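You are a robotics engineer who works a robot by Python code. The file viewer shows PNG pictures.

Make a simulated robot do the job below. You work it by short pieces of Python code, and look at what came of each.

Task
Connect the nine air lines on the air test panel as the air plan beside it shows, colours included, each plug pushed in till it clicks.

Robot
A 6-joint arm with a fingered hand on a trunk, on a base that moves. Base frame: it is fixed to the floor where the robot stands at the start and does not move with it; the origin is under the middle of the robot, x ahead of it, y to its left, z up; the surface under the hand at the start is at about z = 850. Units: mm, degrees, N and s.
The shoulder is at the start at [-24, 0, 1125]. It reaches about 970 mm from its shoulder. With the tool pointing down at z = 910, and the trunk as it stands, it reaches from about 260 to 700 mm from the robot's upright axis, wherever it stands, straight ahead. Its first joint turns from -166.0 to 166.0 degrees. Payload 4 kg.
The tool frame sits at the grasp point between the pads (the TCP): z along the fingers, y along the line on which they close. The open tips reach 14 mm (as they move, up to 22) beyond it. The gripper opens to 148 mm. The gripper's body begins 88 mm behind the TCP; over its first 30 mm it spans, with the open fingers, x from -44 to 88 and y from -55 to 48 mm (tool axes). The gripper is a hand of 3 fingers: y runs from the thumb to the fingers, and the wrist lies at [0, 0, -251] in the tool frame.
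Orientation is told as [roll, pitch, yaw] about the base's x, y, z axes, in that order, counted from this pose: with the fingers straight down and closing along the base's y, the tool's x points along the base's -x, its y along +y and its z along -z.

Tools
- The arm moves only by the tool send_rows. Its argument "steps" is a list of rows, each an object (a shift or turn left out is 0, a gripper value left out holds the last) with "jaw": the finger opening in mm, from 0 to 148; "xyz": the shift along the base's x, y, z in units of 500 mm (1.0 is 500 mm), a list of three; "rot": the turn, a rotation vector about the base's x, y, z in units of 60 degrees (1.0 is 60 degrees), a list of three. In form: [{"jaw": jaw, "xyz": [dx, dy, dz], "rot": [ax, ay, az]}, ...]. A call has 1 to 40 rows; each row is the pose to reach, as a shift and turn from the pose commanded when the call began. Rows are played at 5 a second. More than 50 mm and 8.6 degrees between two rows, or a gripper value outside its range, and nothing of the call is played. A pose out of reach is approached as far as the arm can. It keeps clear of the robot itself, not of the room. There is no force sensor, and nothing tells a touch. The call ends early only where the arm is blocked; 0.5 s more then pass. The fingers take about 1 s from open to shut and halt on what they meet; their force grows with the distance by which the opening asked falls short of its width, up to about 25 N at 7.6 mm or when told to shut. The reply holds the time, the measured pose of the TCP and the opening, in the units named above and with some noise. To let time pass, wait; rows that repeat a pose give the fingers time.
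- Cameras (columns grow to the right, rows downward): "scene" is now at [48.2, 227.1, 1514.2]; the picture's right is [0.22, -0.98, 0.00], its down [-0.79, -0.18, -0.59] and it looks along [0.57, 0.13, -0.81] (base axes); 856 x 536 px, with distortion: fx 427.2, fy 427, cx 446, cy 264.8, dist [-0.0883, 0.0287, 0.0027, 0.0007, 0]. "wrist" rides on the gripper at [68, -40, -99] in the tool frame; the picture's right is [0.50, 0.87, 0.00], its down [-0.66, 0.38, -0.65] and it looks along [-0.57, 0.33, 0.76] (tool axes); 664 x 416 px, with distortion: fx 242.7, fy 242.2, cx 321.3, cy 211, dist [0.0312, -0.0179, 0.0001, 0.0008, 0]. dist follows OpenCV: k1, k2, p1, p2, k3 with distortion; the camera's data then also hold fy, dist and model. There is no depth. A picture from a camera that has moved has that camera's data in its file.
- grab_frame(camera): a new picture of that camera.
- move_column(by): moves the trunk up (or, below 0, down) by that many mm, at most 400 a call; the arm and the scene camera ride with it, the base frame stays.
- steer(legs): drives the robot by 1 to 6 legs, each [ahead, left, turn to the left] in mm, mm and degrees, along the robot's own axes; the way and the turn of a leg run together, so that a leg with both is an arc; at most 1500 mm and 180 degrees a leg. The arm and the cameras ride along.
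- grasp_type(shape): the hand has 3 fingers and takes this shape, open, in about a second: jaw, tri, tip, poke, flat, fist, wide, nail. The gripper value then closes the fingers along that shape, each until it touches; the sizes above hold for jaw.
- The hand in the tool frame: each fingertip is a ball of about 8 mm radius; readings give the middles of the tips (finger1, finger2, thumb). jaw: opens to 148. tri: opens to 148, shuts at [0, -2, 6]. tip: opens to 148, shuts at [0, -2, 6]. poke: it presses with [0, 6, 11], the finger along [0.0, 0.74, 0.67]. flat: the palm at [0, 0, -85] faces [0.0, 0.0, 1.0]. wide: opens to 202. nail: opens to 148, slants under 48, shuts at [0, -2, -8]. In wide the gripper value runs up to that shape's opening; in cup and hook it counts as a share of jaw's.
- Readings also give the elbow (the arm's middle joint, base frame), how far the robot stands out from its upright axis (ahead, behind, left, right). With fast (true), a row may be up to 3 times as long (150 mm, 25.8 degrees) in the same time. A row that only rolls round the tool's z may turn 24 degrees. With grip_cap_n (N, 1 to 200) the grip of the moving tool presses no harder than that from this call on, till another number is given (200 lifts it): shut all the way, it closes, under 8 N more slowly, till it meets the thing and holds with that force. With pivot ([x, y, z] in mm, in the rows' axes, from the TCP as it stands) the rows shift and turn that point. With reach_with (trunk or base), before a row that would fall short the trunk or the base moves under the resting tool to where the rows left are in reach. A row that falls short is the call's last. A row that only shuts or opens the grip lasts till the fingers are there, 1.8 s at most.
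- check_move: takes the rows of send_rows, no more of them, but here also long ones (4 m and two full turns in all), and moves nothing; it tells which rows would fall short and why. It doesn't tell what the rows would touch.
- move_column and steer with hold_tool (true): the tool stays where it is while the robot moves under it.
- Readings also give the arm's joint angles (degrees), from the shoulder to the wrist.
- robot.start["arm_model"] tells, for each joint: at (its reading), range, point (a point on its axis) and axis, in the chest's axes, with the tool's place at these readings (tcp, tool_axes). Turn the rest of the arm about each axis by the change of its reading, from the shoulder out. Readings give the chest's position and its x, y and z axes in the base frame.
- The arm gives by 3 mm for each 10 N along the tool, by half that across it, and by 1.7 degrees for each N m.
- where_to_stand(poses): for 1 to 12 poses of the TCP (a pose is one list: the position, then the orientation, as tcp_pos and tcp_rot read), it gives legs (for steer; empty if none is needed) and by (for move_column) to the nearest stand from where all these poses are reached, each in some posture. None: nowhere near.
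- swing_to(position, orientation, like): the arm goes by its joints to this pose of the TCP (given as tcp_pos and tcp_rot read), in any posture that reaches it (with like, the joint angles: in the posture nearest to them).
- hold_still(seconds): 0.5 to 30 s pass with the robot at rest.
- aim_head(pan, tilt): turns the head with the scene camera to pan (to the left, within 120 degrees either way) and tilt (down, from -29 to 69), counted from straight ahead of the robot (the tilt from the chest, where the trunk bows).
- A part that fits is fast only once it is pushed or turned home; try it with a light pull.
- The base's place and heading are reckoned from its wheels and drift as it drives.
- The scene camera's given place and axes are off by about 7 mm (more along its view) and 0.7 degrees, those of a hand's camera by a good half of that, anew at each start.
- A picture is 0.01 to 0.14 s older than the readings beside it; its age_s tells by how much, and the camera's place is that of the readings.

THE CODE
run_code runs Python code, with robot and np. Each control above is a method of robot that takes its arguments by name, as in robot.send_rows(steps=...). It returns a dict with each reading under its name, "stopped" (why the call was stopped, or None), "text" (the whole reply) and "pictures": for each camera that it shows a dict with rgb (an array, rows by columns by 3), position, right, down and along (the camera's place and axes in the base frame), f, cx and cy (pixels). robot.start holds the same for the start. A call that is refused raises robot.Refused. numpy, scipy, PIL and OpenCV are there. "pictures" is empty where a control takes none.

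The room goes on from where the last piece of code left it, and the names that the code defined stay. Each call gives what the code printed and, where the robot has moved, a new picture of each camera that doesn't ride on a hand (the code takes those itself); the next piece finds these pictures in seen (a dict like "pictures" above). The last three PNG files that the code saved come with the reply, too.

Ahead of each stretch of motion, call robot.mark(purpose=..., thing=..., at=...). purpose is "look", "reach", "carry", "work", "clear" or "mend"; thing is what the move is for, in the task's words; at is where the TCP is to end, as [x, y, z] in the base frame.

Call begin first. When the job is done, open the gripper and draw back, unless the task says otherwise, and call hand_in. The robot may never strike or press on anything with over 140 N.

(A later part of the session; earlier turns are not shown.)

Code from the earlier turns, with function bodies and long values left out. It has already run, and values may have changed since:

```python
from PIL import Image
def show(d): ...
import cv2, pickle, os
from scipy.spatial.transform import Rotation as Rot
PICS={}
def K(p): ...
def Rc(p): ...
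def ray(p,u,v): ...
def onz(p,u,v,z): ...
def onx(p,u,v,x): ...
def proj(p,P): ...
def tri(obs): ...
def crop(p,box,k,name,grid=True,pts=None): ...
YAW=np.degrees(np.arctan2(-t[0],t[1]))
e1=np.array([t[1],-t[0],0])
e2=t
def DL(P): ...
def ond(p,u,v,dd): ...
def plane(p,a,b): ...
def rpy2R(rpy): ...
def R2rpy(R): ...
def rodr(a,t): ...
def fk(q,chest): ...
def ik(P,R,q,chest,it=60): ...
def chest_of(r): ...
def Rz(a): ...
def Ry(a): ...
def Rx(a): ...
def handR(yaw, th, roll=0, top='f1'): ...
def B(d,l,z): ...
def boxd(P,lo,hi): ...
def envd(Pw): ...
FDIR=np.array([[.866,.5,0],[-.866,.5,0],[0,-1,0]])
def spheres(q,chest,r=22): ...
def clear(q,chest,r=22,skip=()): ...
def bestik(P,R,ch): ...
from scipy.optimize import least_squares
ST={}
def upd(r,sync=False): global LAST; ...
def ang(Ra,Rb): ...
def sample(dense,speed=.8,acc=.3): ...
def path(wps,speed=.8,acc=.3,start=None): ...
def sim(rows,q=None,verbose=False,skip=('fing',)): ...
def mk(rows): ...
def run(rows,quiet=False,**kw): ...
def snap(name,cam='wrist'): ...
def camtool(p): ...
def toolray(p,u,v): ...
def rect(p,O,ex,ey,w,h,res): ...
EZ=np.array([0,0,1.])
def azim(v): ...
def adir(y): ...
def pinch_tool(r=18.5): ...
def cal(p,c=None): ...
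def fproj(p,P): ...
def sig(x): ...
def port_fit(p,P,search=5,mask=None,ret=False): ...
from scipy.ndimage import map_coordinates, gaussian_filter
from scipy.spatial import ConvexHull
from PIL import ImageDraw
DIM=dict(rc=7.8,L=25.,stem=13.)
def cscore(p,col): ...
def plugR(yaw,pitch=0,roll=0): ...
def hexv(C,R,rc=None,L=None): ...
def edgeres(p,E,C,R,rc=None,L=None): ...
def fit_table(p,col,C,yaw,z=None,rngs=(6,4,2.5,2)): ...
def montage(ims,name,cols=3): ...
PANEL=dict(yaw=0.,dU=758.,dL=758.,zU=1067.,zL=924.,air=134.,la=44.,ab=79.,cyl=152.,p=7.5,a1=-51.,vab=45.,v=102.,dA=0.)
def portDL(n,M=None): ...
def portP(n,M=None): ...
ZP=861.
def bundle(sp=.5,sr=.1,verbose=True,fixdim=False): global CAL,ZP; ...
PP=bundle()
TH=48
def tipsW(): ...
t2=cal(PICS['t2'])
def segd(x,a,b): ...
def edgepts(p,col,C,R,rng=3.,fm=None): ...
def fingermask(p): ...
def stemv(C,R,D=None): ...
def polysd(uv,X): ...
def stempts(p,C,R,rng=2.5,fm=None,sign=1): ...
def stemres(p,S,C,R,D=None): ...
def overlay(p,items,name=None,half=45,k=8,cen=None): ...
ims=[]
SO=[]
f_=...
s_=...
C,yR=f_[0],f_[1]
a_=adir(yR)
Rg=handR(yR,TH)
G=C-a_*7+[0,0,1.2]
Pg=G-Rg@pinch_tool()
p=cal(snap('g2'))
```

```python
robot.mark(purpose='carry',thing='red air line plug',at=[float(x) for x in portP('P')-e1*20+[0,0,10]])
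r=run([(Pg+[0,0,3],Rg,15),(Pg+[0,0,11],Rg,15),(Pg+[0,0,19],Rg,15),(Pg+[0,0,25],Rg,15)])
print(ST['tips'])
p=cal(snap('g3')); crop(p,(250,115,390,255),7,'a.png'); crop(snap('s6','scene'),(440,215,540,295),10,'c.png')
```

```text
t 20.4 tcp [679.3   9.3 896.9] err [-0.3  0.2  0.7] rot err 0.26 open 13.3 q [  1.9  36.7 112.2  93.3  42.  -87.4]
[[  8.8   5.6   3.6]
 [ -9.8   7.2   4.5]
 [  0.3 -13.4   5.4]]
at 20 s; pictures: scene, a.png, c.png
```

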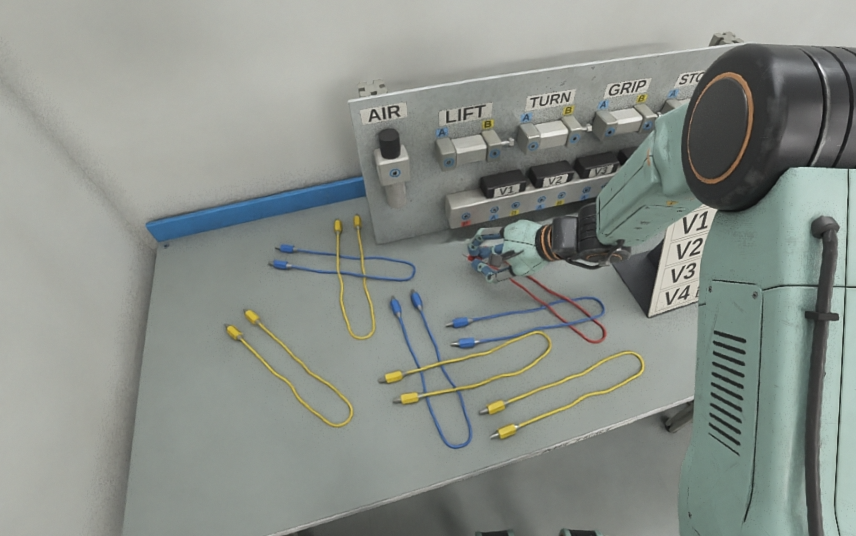

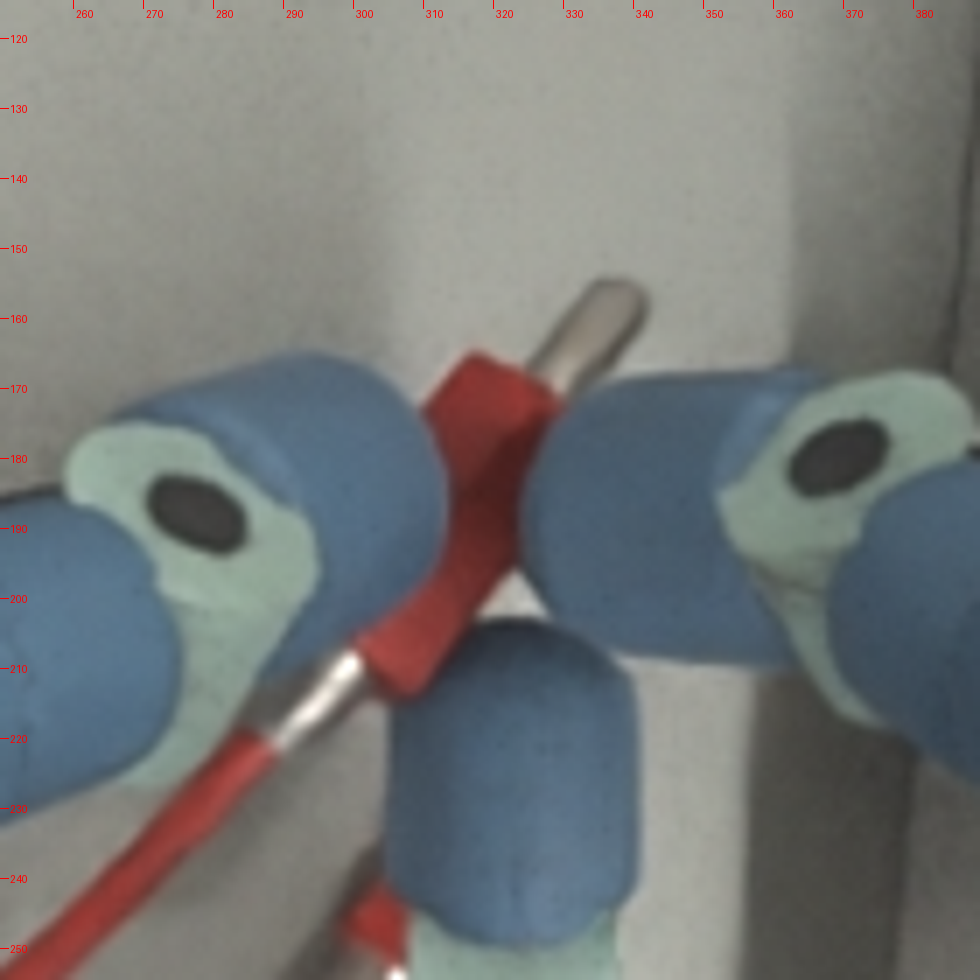

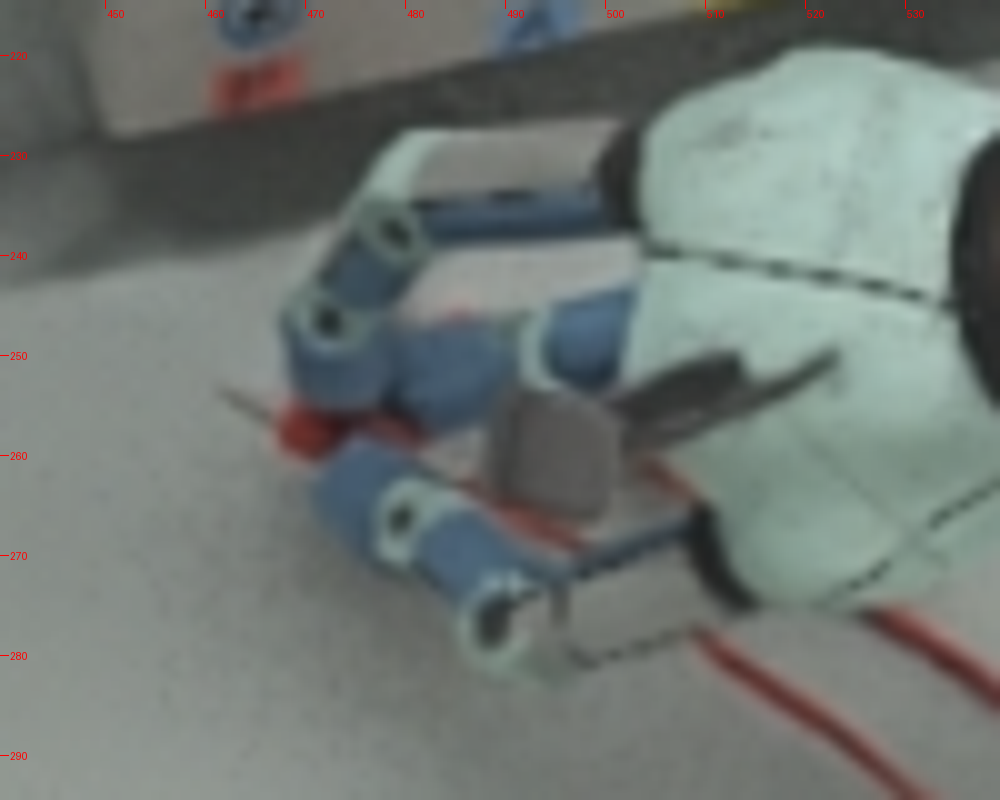

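```python
def fit6(p,col,C,R,rngs=(4,3,2.5,2),prior=(3,3,3,20,8,8),kp=None,stem=True,ws=.6):
    C0,R0_=C.copy(),R.copy(); x=np.zeros(6); fm=fingermask(p).astype('f4')
    def pose(v): return C0+R0_@v[:3],R0_@Rot.from_rotvec(np.radians([0,v[4],v[5]])).as_matrix()@Rx(v[3])
    for rng in rngs:
        c,r_=pose(x); E=edgepts(p,col,c,r_,rng,fm); S=stempts(p,c,r_,rng,fm) if stem else np.zeros((0,2))
        def f(v):
            c,r_=pose(v); o=[edgeres(p,E,c,r_)/.5,stemres(p,S,c,r_)/ws,v/np.array(prior)]
            for s_,uv in (kp or []): o.append((fproj(p,c+r_[:,0]*s_)[0]-uv)/.3)
            return np.concatenate(o)
        s_=least_squares(f,x,loss='soft_l1',f_scale=1.); x=s_.x
    c,r_=pose(x); sd=np.sqrt(np.diag(np.linalg.inv(s_.jac.T@s_.jac)))
    return c,r_,E,S,sd
def ypr(R): return np.array([azim(R[:,0])-YAW,np.degrees(np.arcsin(R[2,0])),np.degrees(np.arctan2(R[2,1],R[2,2]))])
f_=fit_table(t2,'r',np.r_[PP['R1'][:2],ZP],PP['R1'][2])
for s_ in (-20,-21,-22,-23,-24): print(s_,fproj(t2,f_[0]+adir(f_[1])*s_))
g3=cal(PICS['g3'])
c,R_,E,S,sd=fit6(g3,'r',C+[0,0,29],plugR(yR)); print(DL(c),ypr(R_),sd); print((tipsW()-c)@plugR(azim(R_[:,0]),ypr(R_)[1]))
overlay(g3,[(c,R_,E,S)],'a.png',half=55,k=9)
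```

```text
-20 [[289.2 219.4]]
-21 [[288.  220.8]]
-22 [[286.8 222.2]]
-23 [[285.7 223.6]]
-24 [[284.5 225. ]]
[683.3  12.3 889.8] [50.2 12.3 -7.2] [ 1.6  1.6  2.4 14.8  6.4  4. ]
[[ 7.2 -0.2 11.2]
 [-5.7 -9.8  1.7]
 [-4.2 13.  -0.4]]
at 20 s; pictures: a.png
```

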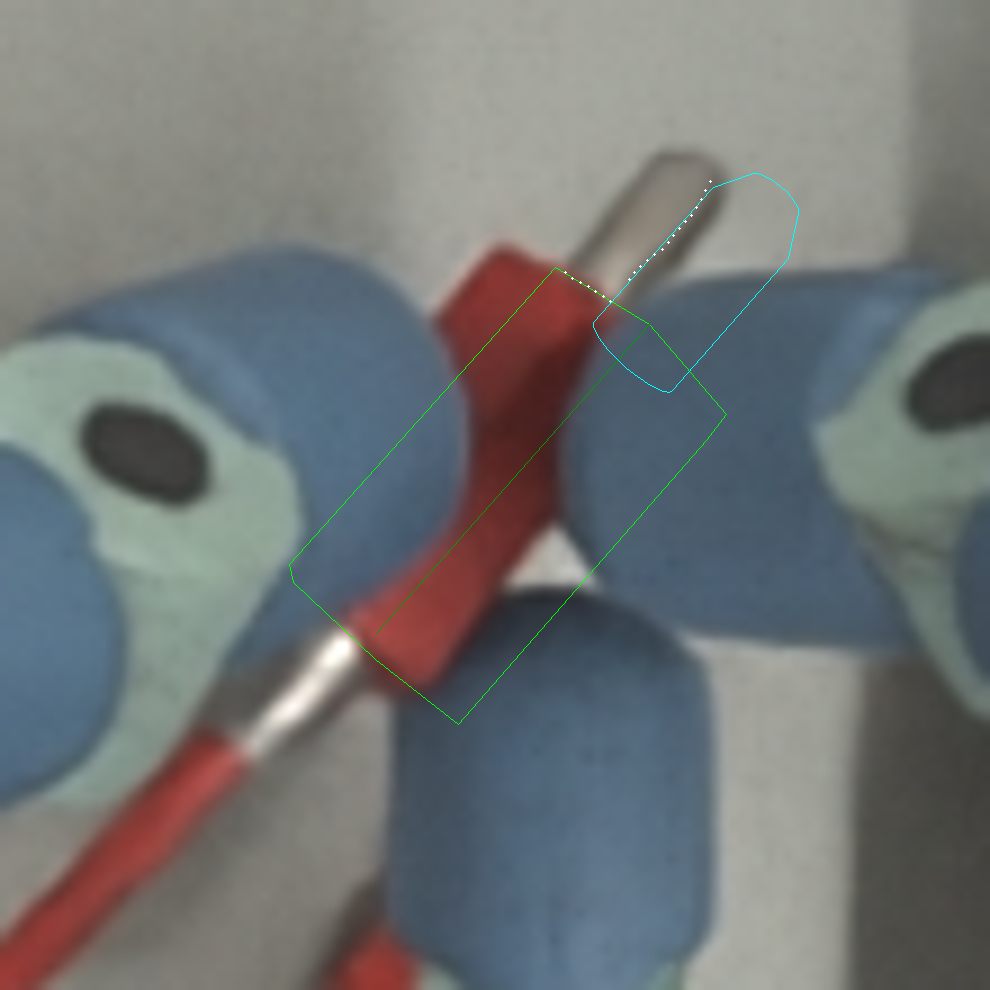

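```python
def ferrule_kp(p,col,C,R,s0=-22.,lat=7):
    sc=gaussian_filter(cscore(p,col),.5); a,b=fproj(p,[C+R[:,0]*s0,C+R[:,0]*(s0-5)]); t=(b-a)/np.linalg.norm(b-a); n=np.array([-t[1],t[0]])
    ss=np.arange(-7,12.01,.25); ls=np.arange(-lat-4,lat+4.01,.25); XY=a+ss[:,None,None]*t+ls[None,:,None]*n
    V=map_coordinates(sc,[XY[...,1],XY[...,0]],order=1)
    if col=='b': V=V*(1-.7*map_coordinates(fingermask(p).astype('f4'),[XY[...,1],XY[...,0]],order=1))
    from scipy.ndimage import uniform_filter1d
    U=uniform_filter1d(uniform_filter1d(V,20,axis=1),16,axis=0); G_=U[20:]-U[:-20]
    i,j=np.unravel_index(G_.argmax(),G_.shape); i+=10
    pr=V[:,max(j-8,0):j+9].mean(1); g=pr[6:]-pr[:-6]; w_=np.clip(g-.5*g[max(i-14,0):i+8].max(),0,None)*(np.abs(np.arange(len(g))+3-i)<12); s1=(w_*ss[3:-3]).sum()/w_.sum()
    sel=(ss>s1+1.5)&(ss<s1+5); pl=V[sel].mean(0) if sel.any() else V[-1]; w_=np.clip(pl-.5*pl[max(j-8,0):j+9].max(),0,None)*(np.abs(np.arange(len(pl))-j)<26)
    return a+s1*t+(w_*ls).sum()/w_.sum()*n
for k in ('w5','t0','t2','g1'):
    p=cal(PICS[k]); f_=fit_table(p,'r',np.r_[PP['R1'][:2],ZP],PP['R1'][2]); kp=ferrule_kp(p,'r',f_[0],plugR(f_[1]))
    o,d=ray(p,*kp); X=o+d*(ZP-o[2])/d[2]; print(k,kp,(X-f_[0])@plugR(f_[1]))
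    c,R_,E,S,sd=fit6(p,'r',f_[0],plugR(f_[1]),kp=[(-21.8,kp)]); print('   ',(c-f_[0])@plugR(f_[1]),ypr(R_)-[f_[1]-YAW,0,0],sd)
c0=C+[0,0,26]; kp=ferrule_kp(g3,'r',c0,plugR(yR)); print(kp)
c,R_,E,S,sd=fit6(g3,'r',c0,plugR(yR+3),kp=[(-21.8,kp)]); print(DL(c),ypr(R_),sd); print((tipsW()-c)@plugR(azim(R_[:,0]),ypr(R_)[1]))
overlay(g3,[(c,R_,E,S,kp[None])],'a.png',half=55,k=9)
```

```text
w5 [270.9 216.9] [-22.4   0.6   0. ]
    [-1.1  1.4  1.9] [-0.  -0.1  4. ] [0.3 0.3 0.6 1.6 0.8 0.5]
t0 [282.4 221.2] [-22.4   0.2   0. ]
    [-0.7  0.8  1.1] [0.3 0.8 2.1] [0.3 0.3 0.5 1.  0.7 0.5]
t2 [286.9 222.4] [-22.   -0.1   0. ]
    [-0.6  0.6  0.9] [ 0.1 -0.1  1.1] [0.3 0.4 0.6 0.8 0.7 0.5]
g1 [289.3 218.9] [-22.5   0.2   0. ]
    [-1.   1.1  1.5] [-0.4 -0.4 -0.4] [0.3 0.4 0.6 0.9 0.7 0.5]
[286.9 220.3]
[683.1  13.8 885.2] [50.6  8.  -6.7] [0.3 0.4 0.6 3.  0.7 0.6]
[[  6.   -1.4  16.3]
 [ -6.2 -11.    5.9]
 [ -4.4  11.9   4. ]]
at 20 s; pictures: a.png
```

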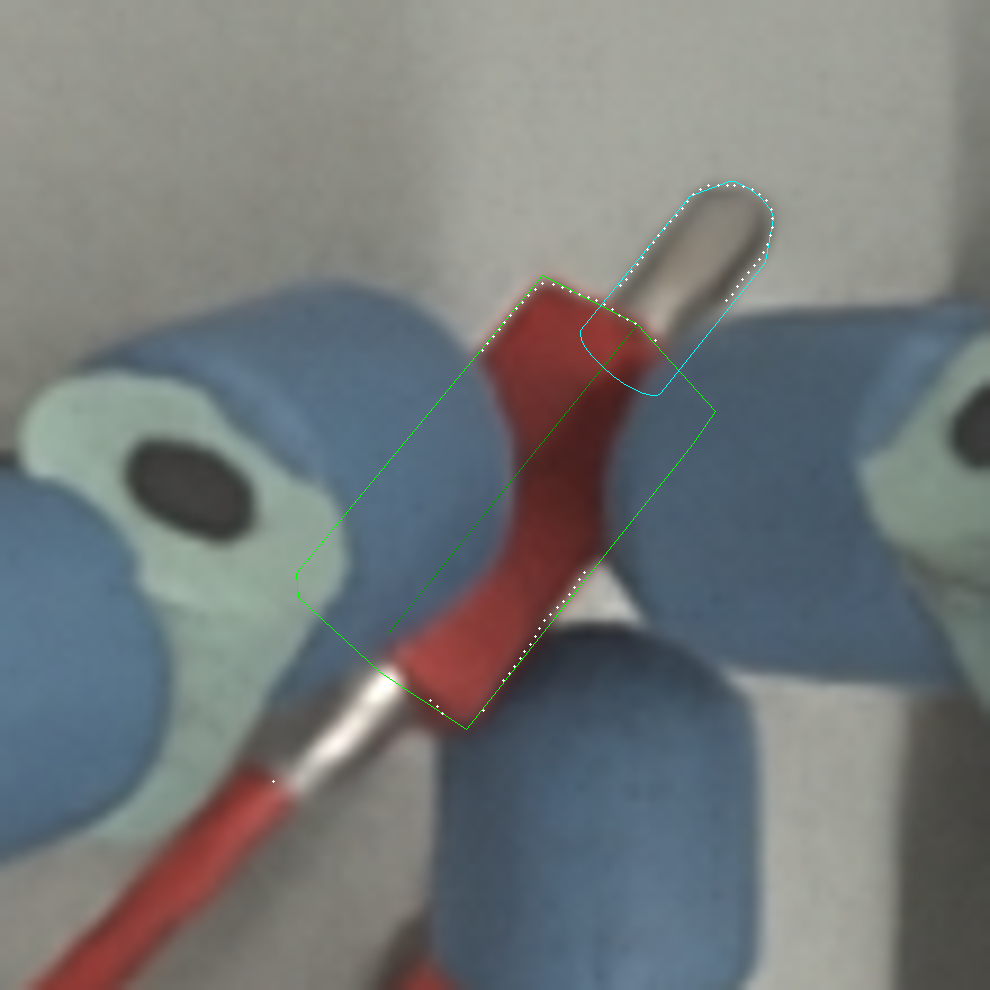

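```python
SK=-22.3
ks=[k for k in PICS if k[0] in 'wtg' and 'P' in PICS[k] and k!='w0']
MT=np.array([68.,-40,-99]); print(np.mean([camtool(PICS[k])[0] for k in ks],0))
MR=Rot.from_matrix([camtool(PICS[k])[1] for k in ks]).mean().as_matrix(); print(np.round(MR,4).tolist())
ee=np.array([DL(PICS[k]['position']-(PICS[k]['cP']+PICS[k]['cR']@MT)) for k in ks if 'cP' in PICS[k]]); print(ee)
def nomcam(p,P,R):
    q=dict(p); q['raw']=(P+R@MT,MR@R.T); return cal(q)
def inhand(p,col,guess,name=None,**kw):
    # plug pose in the tool frame; camera placed by its mount only
    q=nomcam(p,p['cP'],p['cR']); c=p['cP']+p['cR']@guess[0]; R_=p['cR']@guess[1]
    kp=ferrule_kp(q,col,c,R_); c,R_,E,S,sd=fit6(q,col,c,R_,kp=[(SK,kp)],**kw)
    im=overlay(q,[(c,R_,E,S,kp[None])],name,half=55,k=7)
    return (p['cR'].T@(c-p['cP']),p['cR'].T@R_),sd,im
for k in ('w5','t0','t2','g1'):
    p=cal(PICS[k]); f_=fit_table(p,'r',np.r_[PP['R1'][:2],ZP],PP['R1'][2]); kp=ferrule_kp(p,'r',f_[0],plugR(f_[1]))
    c_,R2,E,S,sd=fit6(p,'r',f_[0],plugR(f_[1]),kp=[(SK,kp)]); print('   ',(c_-f_[0])@plugR(f_[1]),ypr(R2)-[f_[1]-YAW,0,0])
H,sd,_=inhand(PICS['g3'],'r',(g3['cR'].T@(c-g3['cP']),g3['cR'].T@R_)); print(H[0],ypr(g3['cR']@H[1]),sd,(ST['tips']-H[0])@H[1])
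TIP=DIM['L']/2+DIM['stem']
def axis_in(): return adir(YAW+PANEL['yaw'])
def toolpose(H,n,gap,roll,off=(0,0),M=None):
    a=axis_in(); ah=H[1][:,0]; uh=-np.array([0,0,1.])+ah*ah[2]; uh/=np.linalg.norm(uh)
    Rw=Rz(YAW+PANEL['yaw'])@Rx(-roll); R=Rw@np.c_[ah,np.cross(uh,ah),uh].T
    c=portP(n)+e2*off[0]+EZ*off[1]-a*(gap+TIP)
    return c-R@H[0],R
PD=755.;PPLATE=800.
for ro in (0,10,20,30):
    P_,R_t=toolpose(H,'P',25,ro); rows=path([(P_,R_t)]); print(ro,DL(P_)); sim(rows)
for uv in ((369.5,180),):
    o,d=toolray(PICS['g3'],*uv); n_=np.array([.5,-.866,0]); X=o+d*(9-o@n_)/(d@n_); X-=9*n_; print('distal joint',X,(X-H[0])@H[1])
crop(g3,(0,0,664,416),2,'a.png')
```

```text
[ 68.2 -39.7 -99.4]
[[0.5004, 0.8658, -0.0004], [-0.6552, 0.3784, -0.6538], [-0.5659, 0.3274, 0.7567]]
[[-0.2  0.4  1.3]
 [-0.2 -0.2  2.6]
 [ 0.7  0.7  2.3]
 [-0.4  0.1  2. ]
 [-0.4  0.   2.2]
 [ 1.5  0.8  2.9]
 [ 0.3  0.9  2.2]
 [-0.1 -0.6  2. ]
 [ 2.2  0.4  2.4]
 [-0.2 -0.9  2.5]
 [-1.2 -0.1  2.9]]
    [-0.7  1.   1.2] [ 0.1 -0.2  3.7]
    [-0.1  0.2  0.1] [0.5 1.  1.5]
    [ 0.2 -0.1 -0.2] [0.3 0.1 2.2]
    [ 0.1 -0.2 -0.3] [0.3 0.5 1.3]
[-4.9 -2.6 13.8] [50.3  7.9 -6.8] [0.2 0.3 0.6 2.5 0.8 0.5] [[  5.6  -2.7  17.9]
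 [ -6.5 -11.1   6.5]
 [ -4.8  11.8   7.1]]
0 [699.4   9.3 942.6]
rows 10 end q [ -14.6   24.9  119.8  164.    11.8 -114.9] max dq 14 max err 56.7 clear (72, 'cyl', 'cam', 7)
10 [699.5  11.8 942.5]
rows 10 end q [ -19.3   24.7  125.   164.    20.3 -149.7] max dq 15 max err 186.3 clear (75, 'sign', 'hand-251', 0)
20 [699.5  14.2 941.9]
rows 10 end q [ -24.6   24.6  132.3  164.    32.8 -161.5] max dq 18 max err 257.6 clear (75, 'table', 'hand-112', 0)
30 [699.5  16.5 941. ]
rows 11 end q [ -29.9   24.7  139.7  164.    45.  -167. ] max dq 19 max err 318.4 clear (75, 'table', 'hand-112', 0)
distal joint [ 24.9  14.4 -13.5] [ 8.7 -5.2 42.7]
at 20 s; pictures: a.png
```

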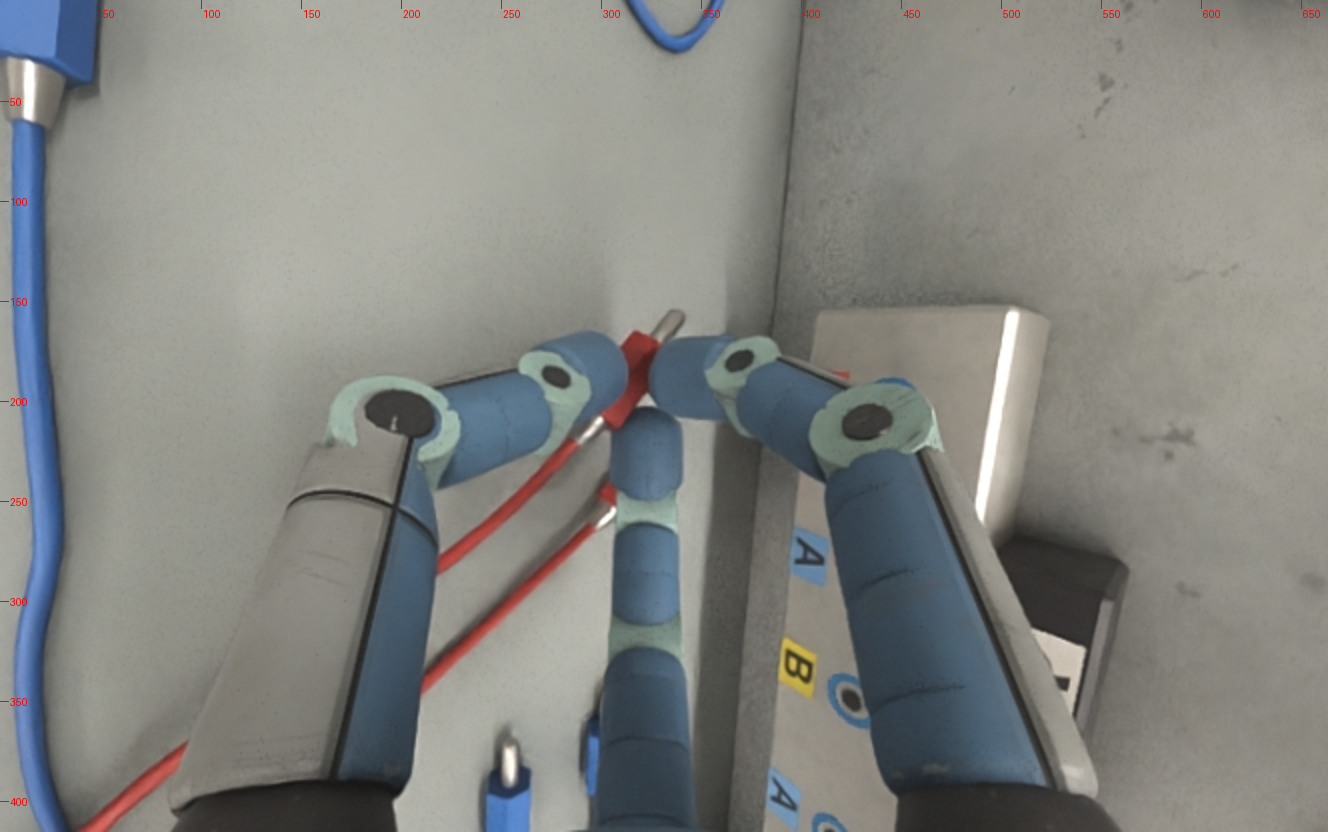

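```python
MT=np.array([68.2,-39.7,-99.4])
H,sd,_=inhand(PICS['g3'],'r',H)
BIAS=np.array([0,0,1.8])
for ro in (-10,-15,-20):
    P_,R_t=toolpose(H,'P',22,ro); rows=path([(P_-BIAS,R_t)]); print(ro,DL(P_)); sim(rows)
ro=-18
P_,R_t=toolpose(H,'P',22,ro); rows=path([(P_-BIAS,R_t)]); r=run(rows); print(ST['tips'])
p=snap('i0'); H2,sd,im=inhand(p,'r',H); print(H2[0],ypr(p['cR']@H2[1]),sd,(ST['tips']-H2[0])@H2[1])
q=cal(p); overlay(q,[(ST['P']+ST['R']@H2[0],ST['R']@H2[1]),(portP('P'),None)],'a.png',half=75,k=7); crop(p,(0,0,664,416),2,'b.png')
```

```text
-10 [702.4   7.2 942. ]
rows 10 end q [-10.1  26.  118.4 135.4  15.4 -68.3] max dq 5 max err 0.0 clear (55, 'cyl', 'cam', 9)
-15 [702.4   6.  941.7]
rows 10 end q [ -7.7  26.6 117.9 123.2  19.6 -55.1] max dq 5 max err 0.0 clear (55, 'cyl', 'cam', 9)
-20 [702.4   4.9 941.3]
rows 10 end q [ -5.5  27.6 117.3 115.7  24.3 -46.5] max dq 6 max err 0.0 clear (55, 'cyl', 'cam', 9)
t 22.8 tcp [701.6   4.9 941.6] err [-0.7 -0.4  1.9] rot err 0.28 open 16.4 q [ -6.4  27.  117.7 118.8  22.5 -50. ]
[[ 13.3   6.6   4.9]
 [-12.8   8.4   6.4]
 [  0.3 -16.1   5.8]]
[-6.3 -4.7 12.7] [-5.1  0.7 16.8] [ 0.4  2.8  3.1 20.   8.1  7.2] [[ 13.1  -2.5  19.8]
 [ -3.6 -15.    4. ]
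 [ -3.8  12.6   6.8]]
at 23 s; pictures: scene, a.png, b.png
```

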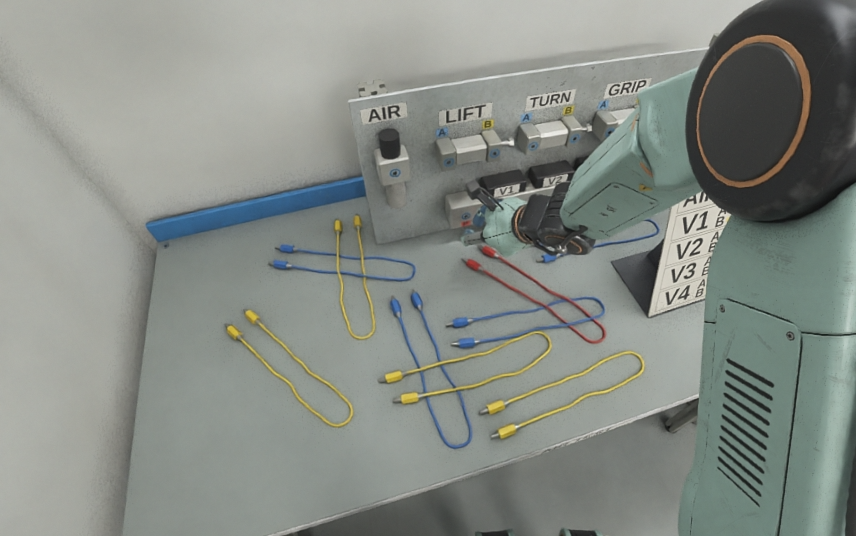

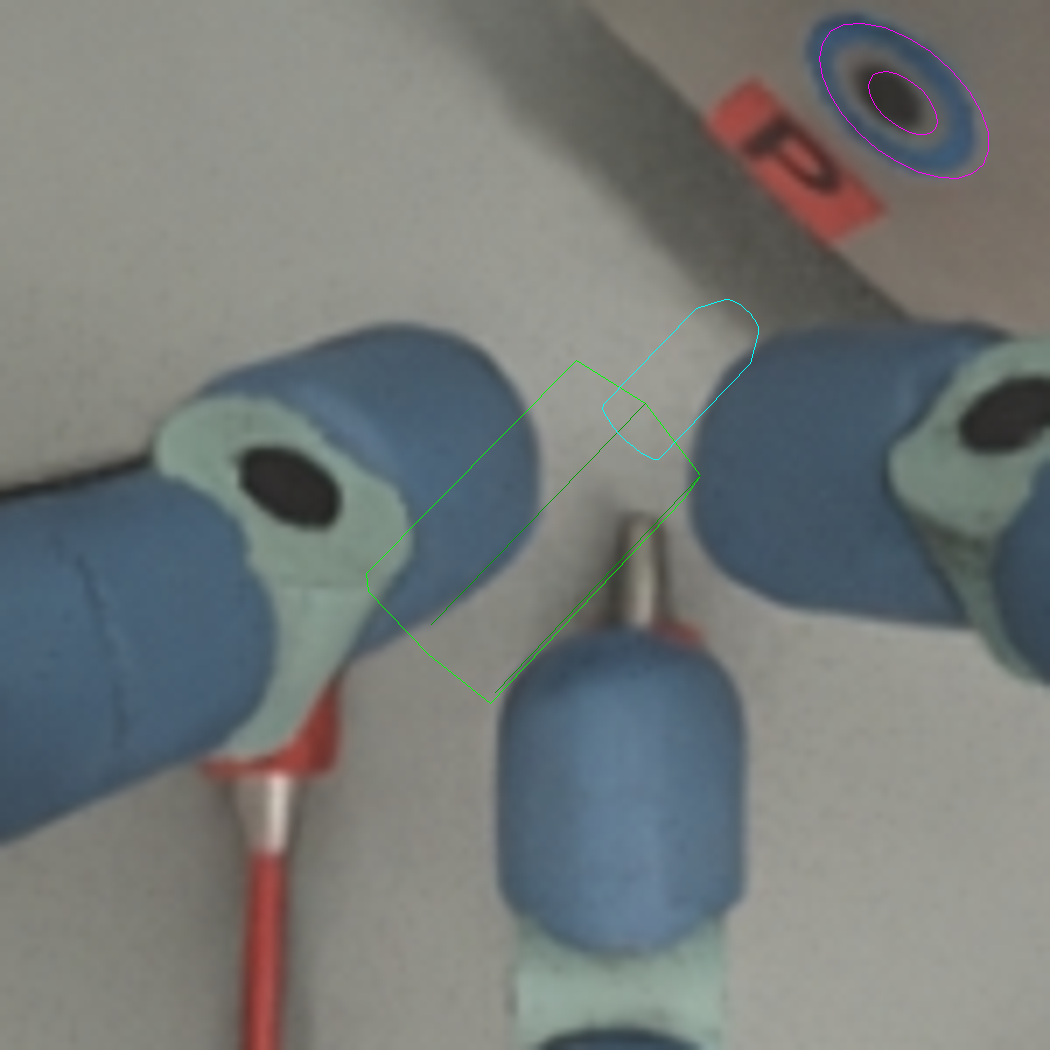

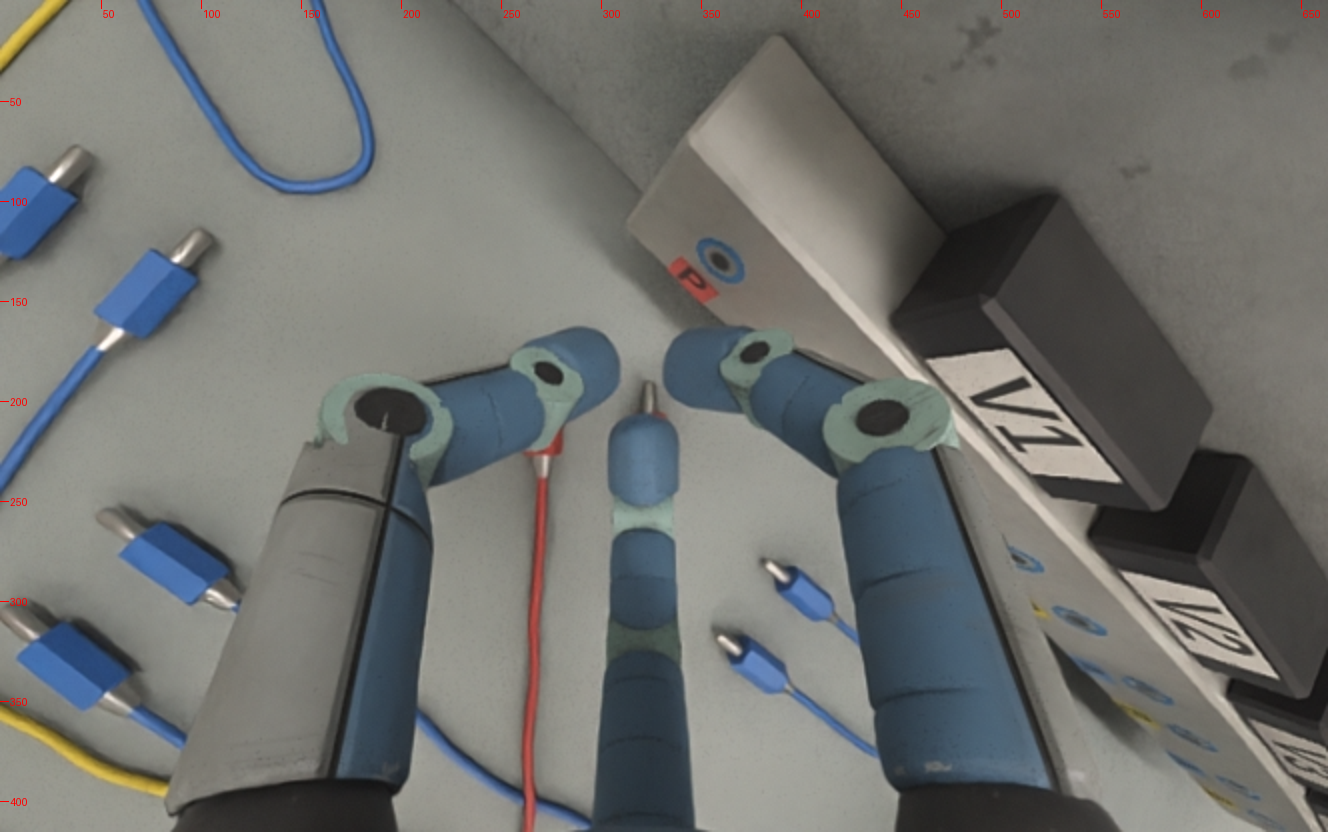

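```python
sc=snap('s7','scene'); s4c=PICS['s4']
for uv0,uv,n in (((474,268),(472,264.5),'R1'),((485,254),(487.5,251),'R2')):
    f0=fit_table(s4c,'r',onz(s4c,*uv0,ZP),YAW+39,rngs=(3,2,2)); f1=fit_table(sc,'r',onz(sc,*uv,ZP),YAW+42,rngs=(3,2,2))
    off=np.r_[PP[n][:2],ZP]-f0[0]; print(n,'scene offset',DL(off),f0[1]-YAW,'now',DL(f1[0]+off),f1[1]-YAW)
    if n=='R1': C=f1[0]+off; yR=f1[1]
q=cal(PICS['i0']); f_=fit_table(q,'r',C,yR); print(DL(f_[0]),f_[1]-YAW,len(f_[2])); print(onz(q,*ferrule_kp(q,'r',f_[0],plugR(f_[1])),ZP)-f_[0])
overlay(q,[(f_[0],plugR(f_[1]),f_[2])],'a.png',half=50,k=7)
crop(sc,(440,225,560,305),8,'b.png')
```

```text
R1 scene offset [ 6.5 -5.2  0. ] 40.82233893066419 now [688.4  13.7 859.8] 38.321169280295386
R2 scene offset [ 6.8 -6.   0. ] 39.710398516809235 now [710.4 -26.7 859.8] 36.38350430875986
[685.4  15.4 859.8] 42.82124141596424 18
[-12.3 -17.9   0. ]
at 23 s; pictures: a.png, b.png
```

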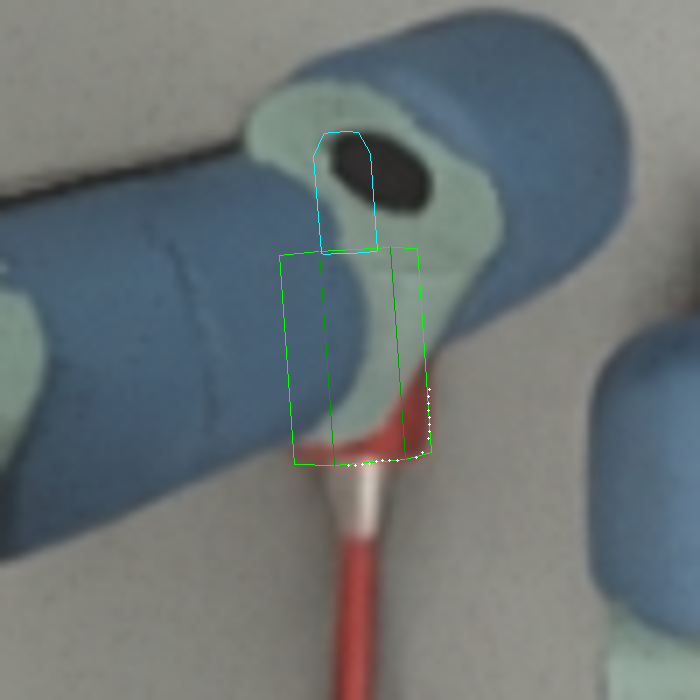

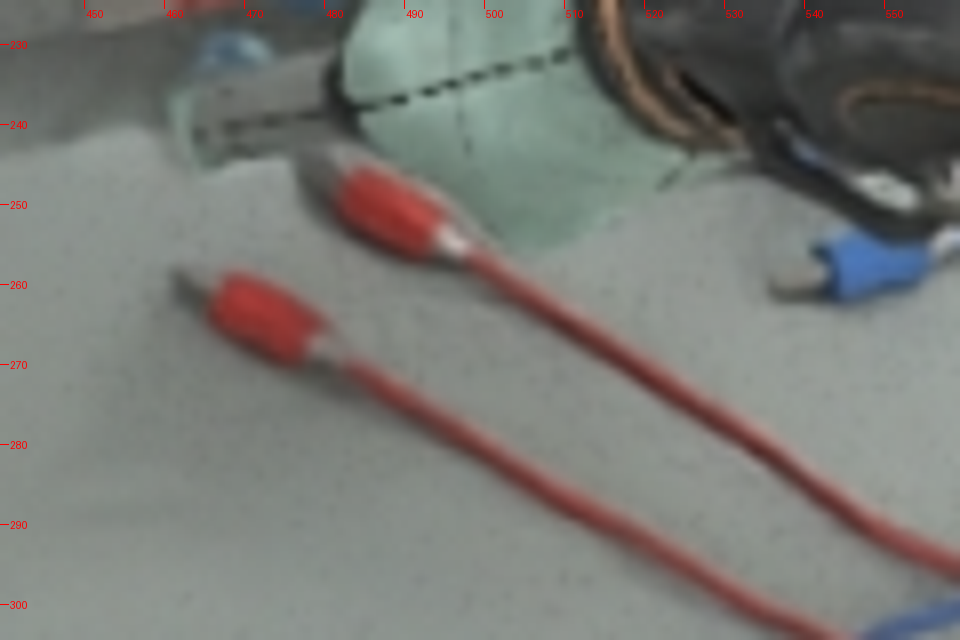

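```python
def pinch_tool(r=18.5): return -r/2*FDIR[0]+np.array([0,0,6.])
def grasp_pose(C,yaw,th,r,back=6.,h=.7):
    R=handR(yaw,th); return np.r_[C[:2],ZP]-adir(yaw)*back+[0,0,h]-R@pinch_tool(r)-BIAS,R
robot.mark(purpose='mend',thing='red air line plug (pick up again)',at=[float(x) for x in grasp_pose(C,yR,50,18)[0]])
C=B(685.8,15,ZP); yR=YAW+39.5; TH=50
Pg,Rg=grasp_pose(C,yR,TH,23)
rows=path([(Pg+[0,0,45],handR(yR-8,TH-2),31),(Pg+[0,0,12],Rg,31)]); sim(rows); run(rows)
p=cal(snap('g4')); f_=fit_table(p,'r',C,yR); print(DL(f_[0]),f_[1]-YAW,len(f_[2]),f_[3])
overlay(p,[(f_[0],plugR(f_[1]),f_[2])],'a.png',half=70,k=7)
```

```text
rows 10 end q [  1.   38.5 114.5 105.2  42.1 -95.1] max dq 7 max err 0.0 clear (56, 'table', 'hand-112', 9)
t 25.3 tcp [682.8  14.1 884.9] err [-0.5  1.2  1.5] rot err 0.45 open 31.7 q [  0.9  38.5 114.6 105.5  42.4 -95.4]
[688.1  13.6 859.8] 38.0697113117762 76 0.35964677466105366
at 25 s; pictures: scene, a.png
```

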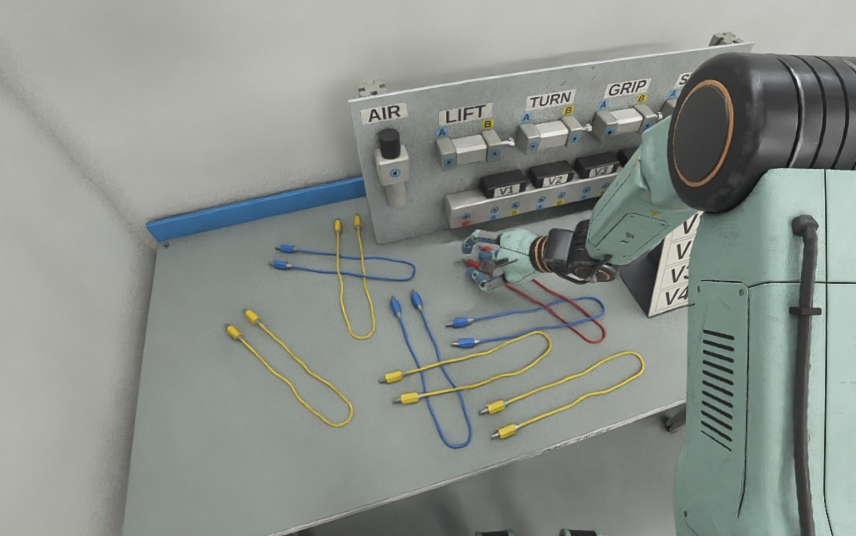

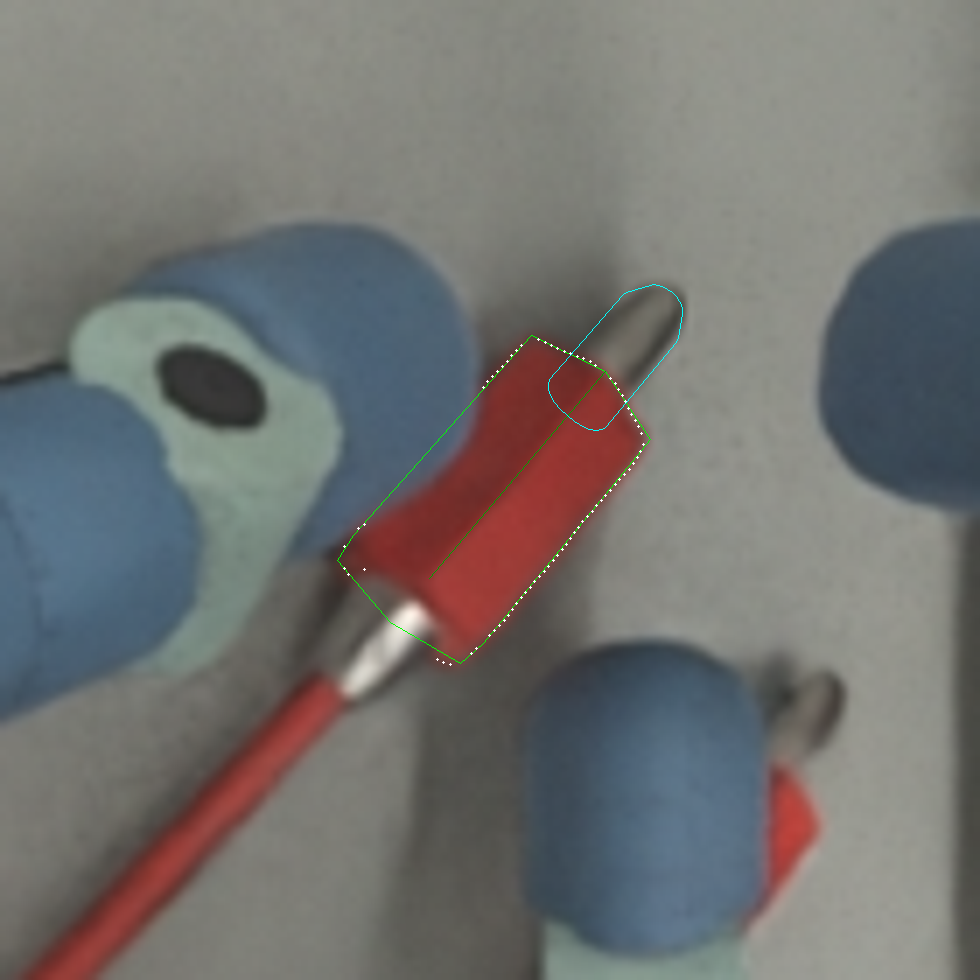

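```python
C,yR=f_[0],f_[1]
def rel(C,yaw): return (ST['cP']+BIAS+ST['tips']@ST['cR'].T-C)@plugR(yaw)
ims=[]
Pg,Rg=grasp_pose(C,yR,TH,23)
run([(Pg+[0,0,5],Rg,31),(Pg+[0,0,.5],Rg,31)],grip_cap_n=4)
for j,r_ in ((24,20),(20,18),(16,16.5)):
    Pg,Rg=grasp_pose(C,yR,TH,r_,h=.2)
    run([(Pg,Rg,j),(Pg,Rg,j)]); print(j,ST['tips'].ravel(),'\n',rel(C,yR).ravel())
    p=cal(snap('c%d'%j)); ims.append(overlay(p,[(C,plugR(yR))],half=55,k=5))
    if np.hypot(*ST['tips'][0,:2])<9: break
montage(ims,'a.png')
```

```text
t 26.1 tcp [684.9  12.4 872.8] err [-0.7  0.9  0.9] rot err 0.28 open 31.7 q [  0.7  39.9 114.4 108.2  42.1 -97.4]
t 27.0 tcp [685.2  11.  870.7] err [0.4 0.  1. ] rot err 0.28 open 26.1 q [  0.7  40.1 114.4 108.4  42.1 -97.6]
24 [ 16.    8.3   4.6 -15.9   8.8   4.2  -0.4 -19.    4.8] 
 [ 10.9   0.8  22.6  -7.  -15.6   1.8  -6.8  16.3   1.1]
t 27.9 tcp [685.4  11.8 869.5] err [1.1 1.2 0.6] rot err 0.18 open 20.8 q [  0.9  40.2 114.5 108.5  42.2 -97.9]
20 [ 13.1   7.9   4.3 -13.    8.6   5.1  -0.3 -15.6   5.4] 
 [  8.3  -0.3  19.9  -5.4 -13.9   2.3  -5.9  13.4   1.3]
t 28.4 tcp [685.5  11.9 869.5] err [1.5 1.6 1.1] rot err 0.18 open 20.0 q [  0.9  40.2 114.5 108.5  42.2 -97.9]
16 [ 12.4   6.5   3.4 -13.    8.6   5.1  -0.3 -15.6   5.4] 
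 [  6.3   0.6  18.9  -5.9 -13.9   1.8  -6.3  13.4   0.7]
at 28 s; pictures: scene, a.png
```

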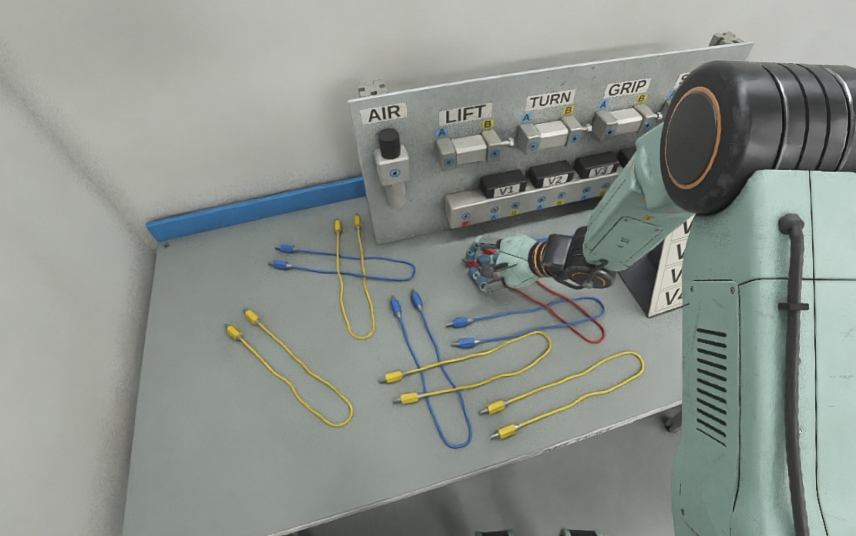

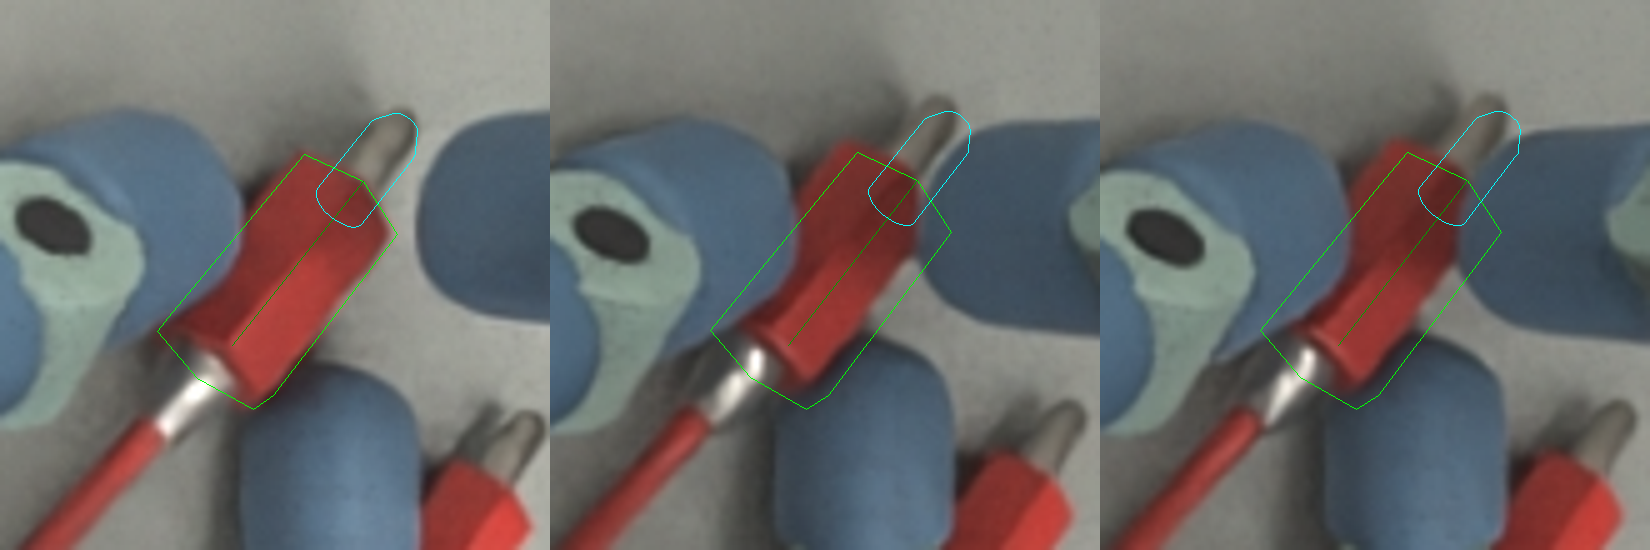

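```python
def Hinfo(H,p):
    Rw=p['cR']@H[1]; y,pi,ro=ypr(Rw); Rn=p['cR'].T@plugR(y+YAW,pi)
    return 'ypr',np.array([y,pi,ro]),'tips',((p['tips']-H[0])@Rn).ravel()
p=PICS['c16']; g=(p['cR'].T@(C+[-1,1.5,0]-BIAS-p['cP']),p['cR'].T@plugR(yR))
H,sd,im1=inhand(p,'r',g); print(H[0],*Hinfo(H,p),sd)
robot.mark(purpose='carry',thing='red air line plug',at=[float(x) for x in portP('P')-e1*20+[0,0,10]])
r=run([(Pg+[0,0,6],Rg,12),(Pg+[0,0,14],Rg,12),(Pg+[0,0,22],Rg,12),(Pg+[0,0,30],Rg,12),(Pg+[0,0,36],Rg,12)])
p=snap('g5'); H,sd,im2=inhand(p,'r',H); print(H[0],*Hinfo(H,p),sd); print(ST['tips'].ravel())
montage([im1,im2],'a.png')
```

```text
[-4.  -2.3 10.9] ypr [39.2  0.1 -2.1] tips [  6.3   0.4  19.   -6.2 -13.9   1.9  -6.1  13.4   0.9] [0.4 0.5 0.6 1.8 0.6 0.6]
t 29.9 tcp [683.9  11.2 905.3] err [-0.   0.9  0.9] rot err 0.28 open 15.1 q [  0.9  35.2 115.7 104.5  41.2 -92.5]
[-2.1 -2.8 12.7] ypr [35.2  0.5 -2.1] tips [  4.6  -1.4  17.8  -6.4 -12.    2.7  -8.3  10.1   1.3] [ 1.3  2.7  2.8 20.   7.4  7. ]
[ 11.3   6.9   4.6 -10.1   6.1   5.6  -0.4 -13.9   5.9]
at 30 s; pictures: scene, a.png
```

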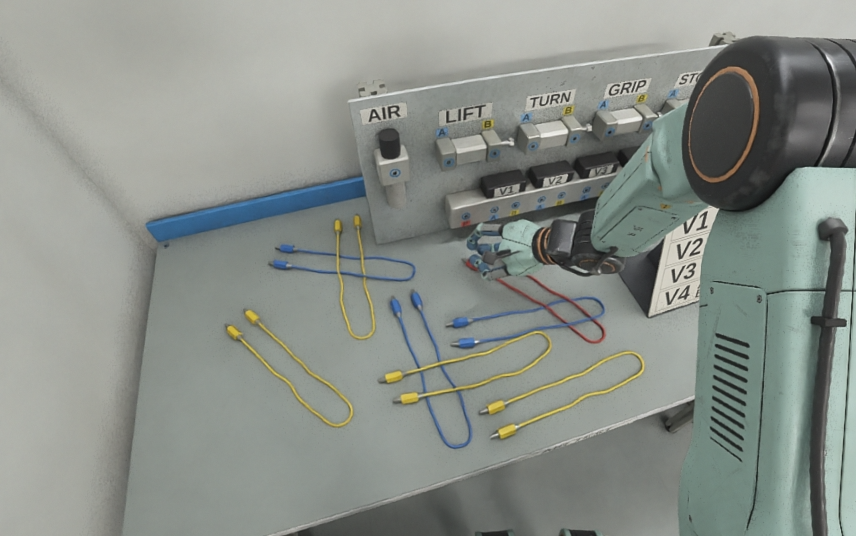

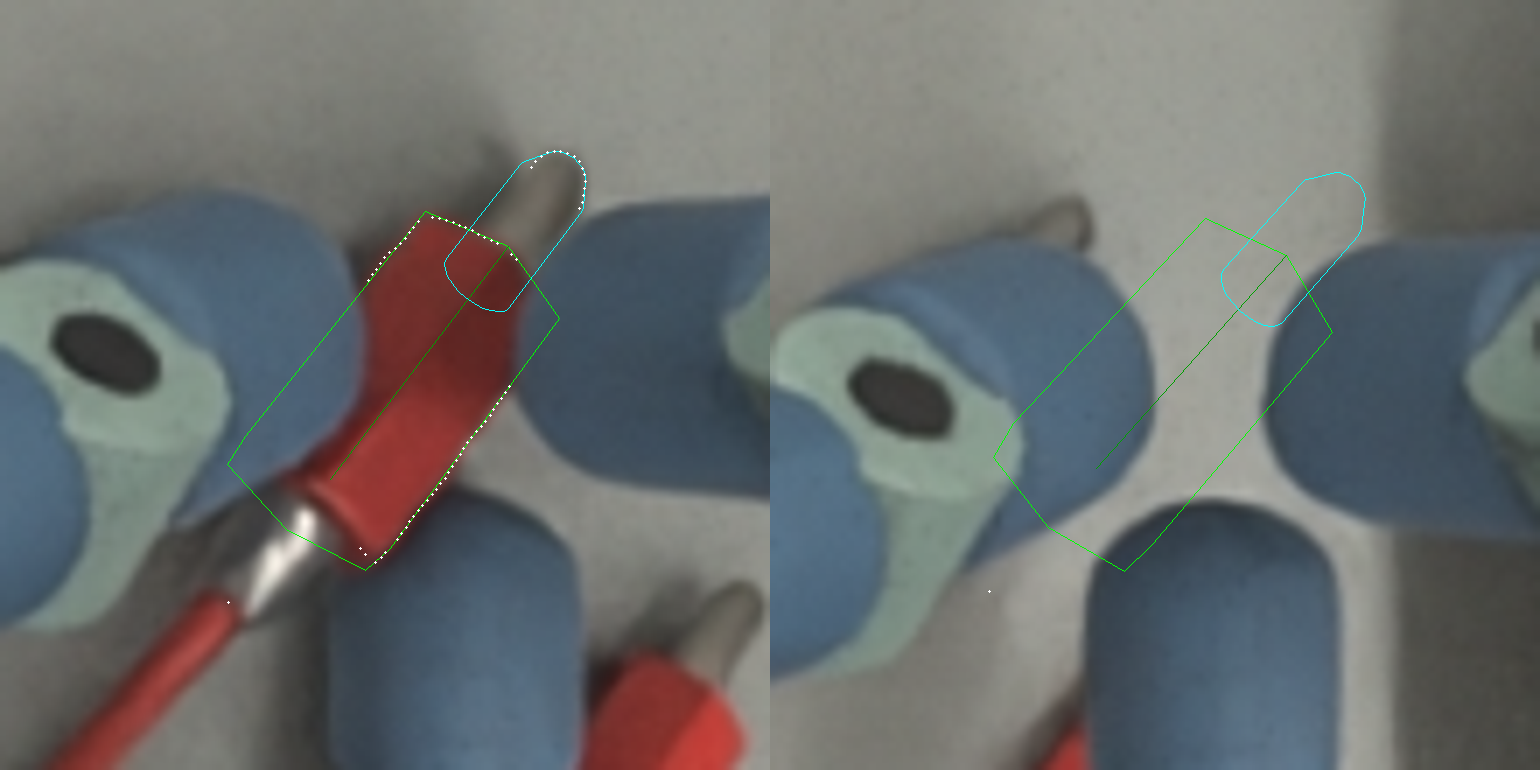

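```python
def tipov(k,half=70,kk=4,cen=(320,195)):
    p=PICS[k]; q=nomcam(p,np.zeros(3),np.eye(3)); x0,y0=cen[0]-half,cen[1]-half
    im=Image.fromarray(p['rgb']).crop((x0,y0,x0+2*half,y0+2*half)).resize((2*half*kk,2*half*kk),Image.BICUBIC); d=ImageDraw.Draw(im)
    for t in p['tips']:
        v=t-q['position']; v/=np.linalg.norm(v); a=np.cross(v,[0,0,1.]); a/=np.linalg.norm(a); b=np.cross(v,a); an=np.linspace(0,2*np.pi,40)
        uv=fproj(q,t+8*(np.outer(np.cos(an),a)+np.outer(np.sin(an),b))); d.line([tuple((x-[x0,y0]+.5)*kk) for x in uv],fill=(255,255,0))
    d.text((5,5),k,fill=(255,0,0)); return im
montage([tipov(k) for k in ('w5','c24','c16','g5','g3','g2')],'a.png')
crop(snap('s8','scene'),(440,215,540,295),10,'c.png')
```

```text
at 30 s; pictures: a.png, c.png
```

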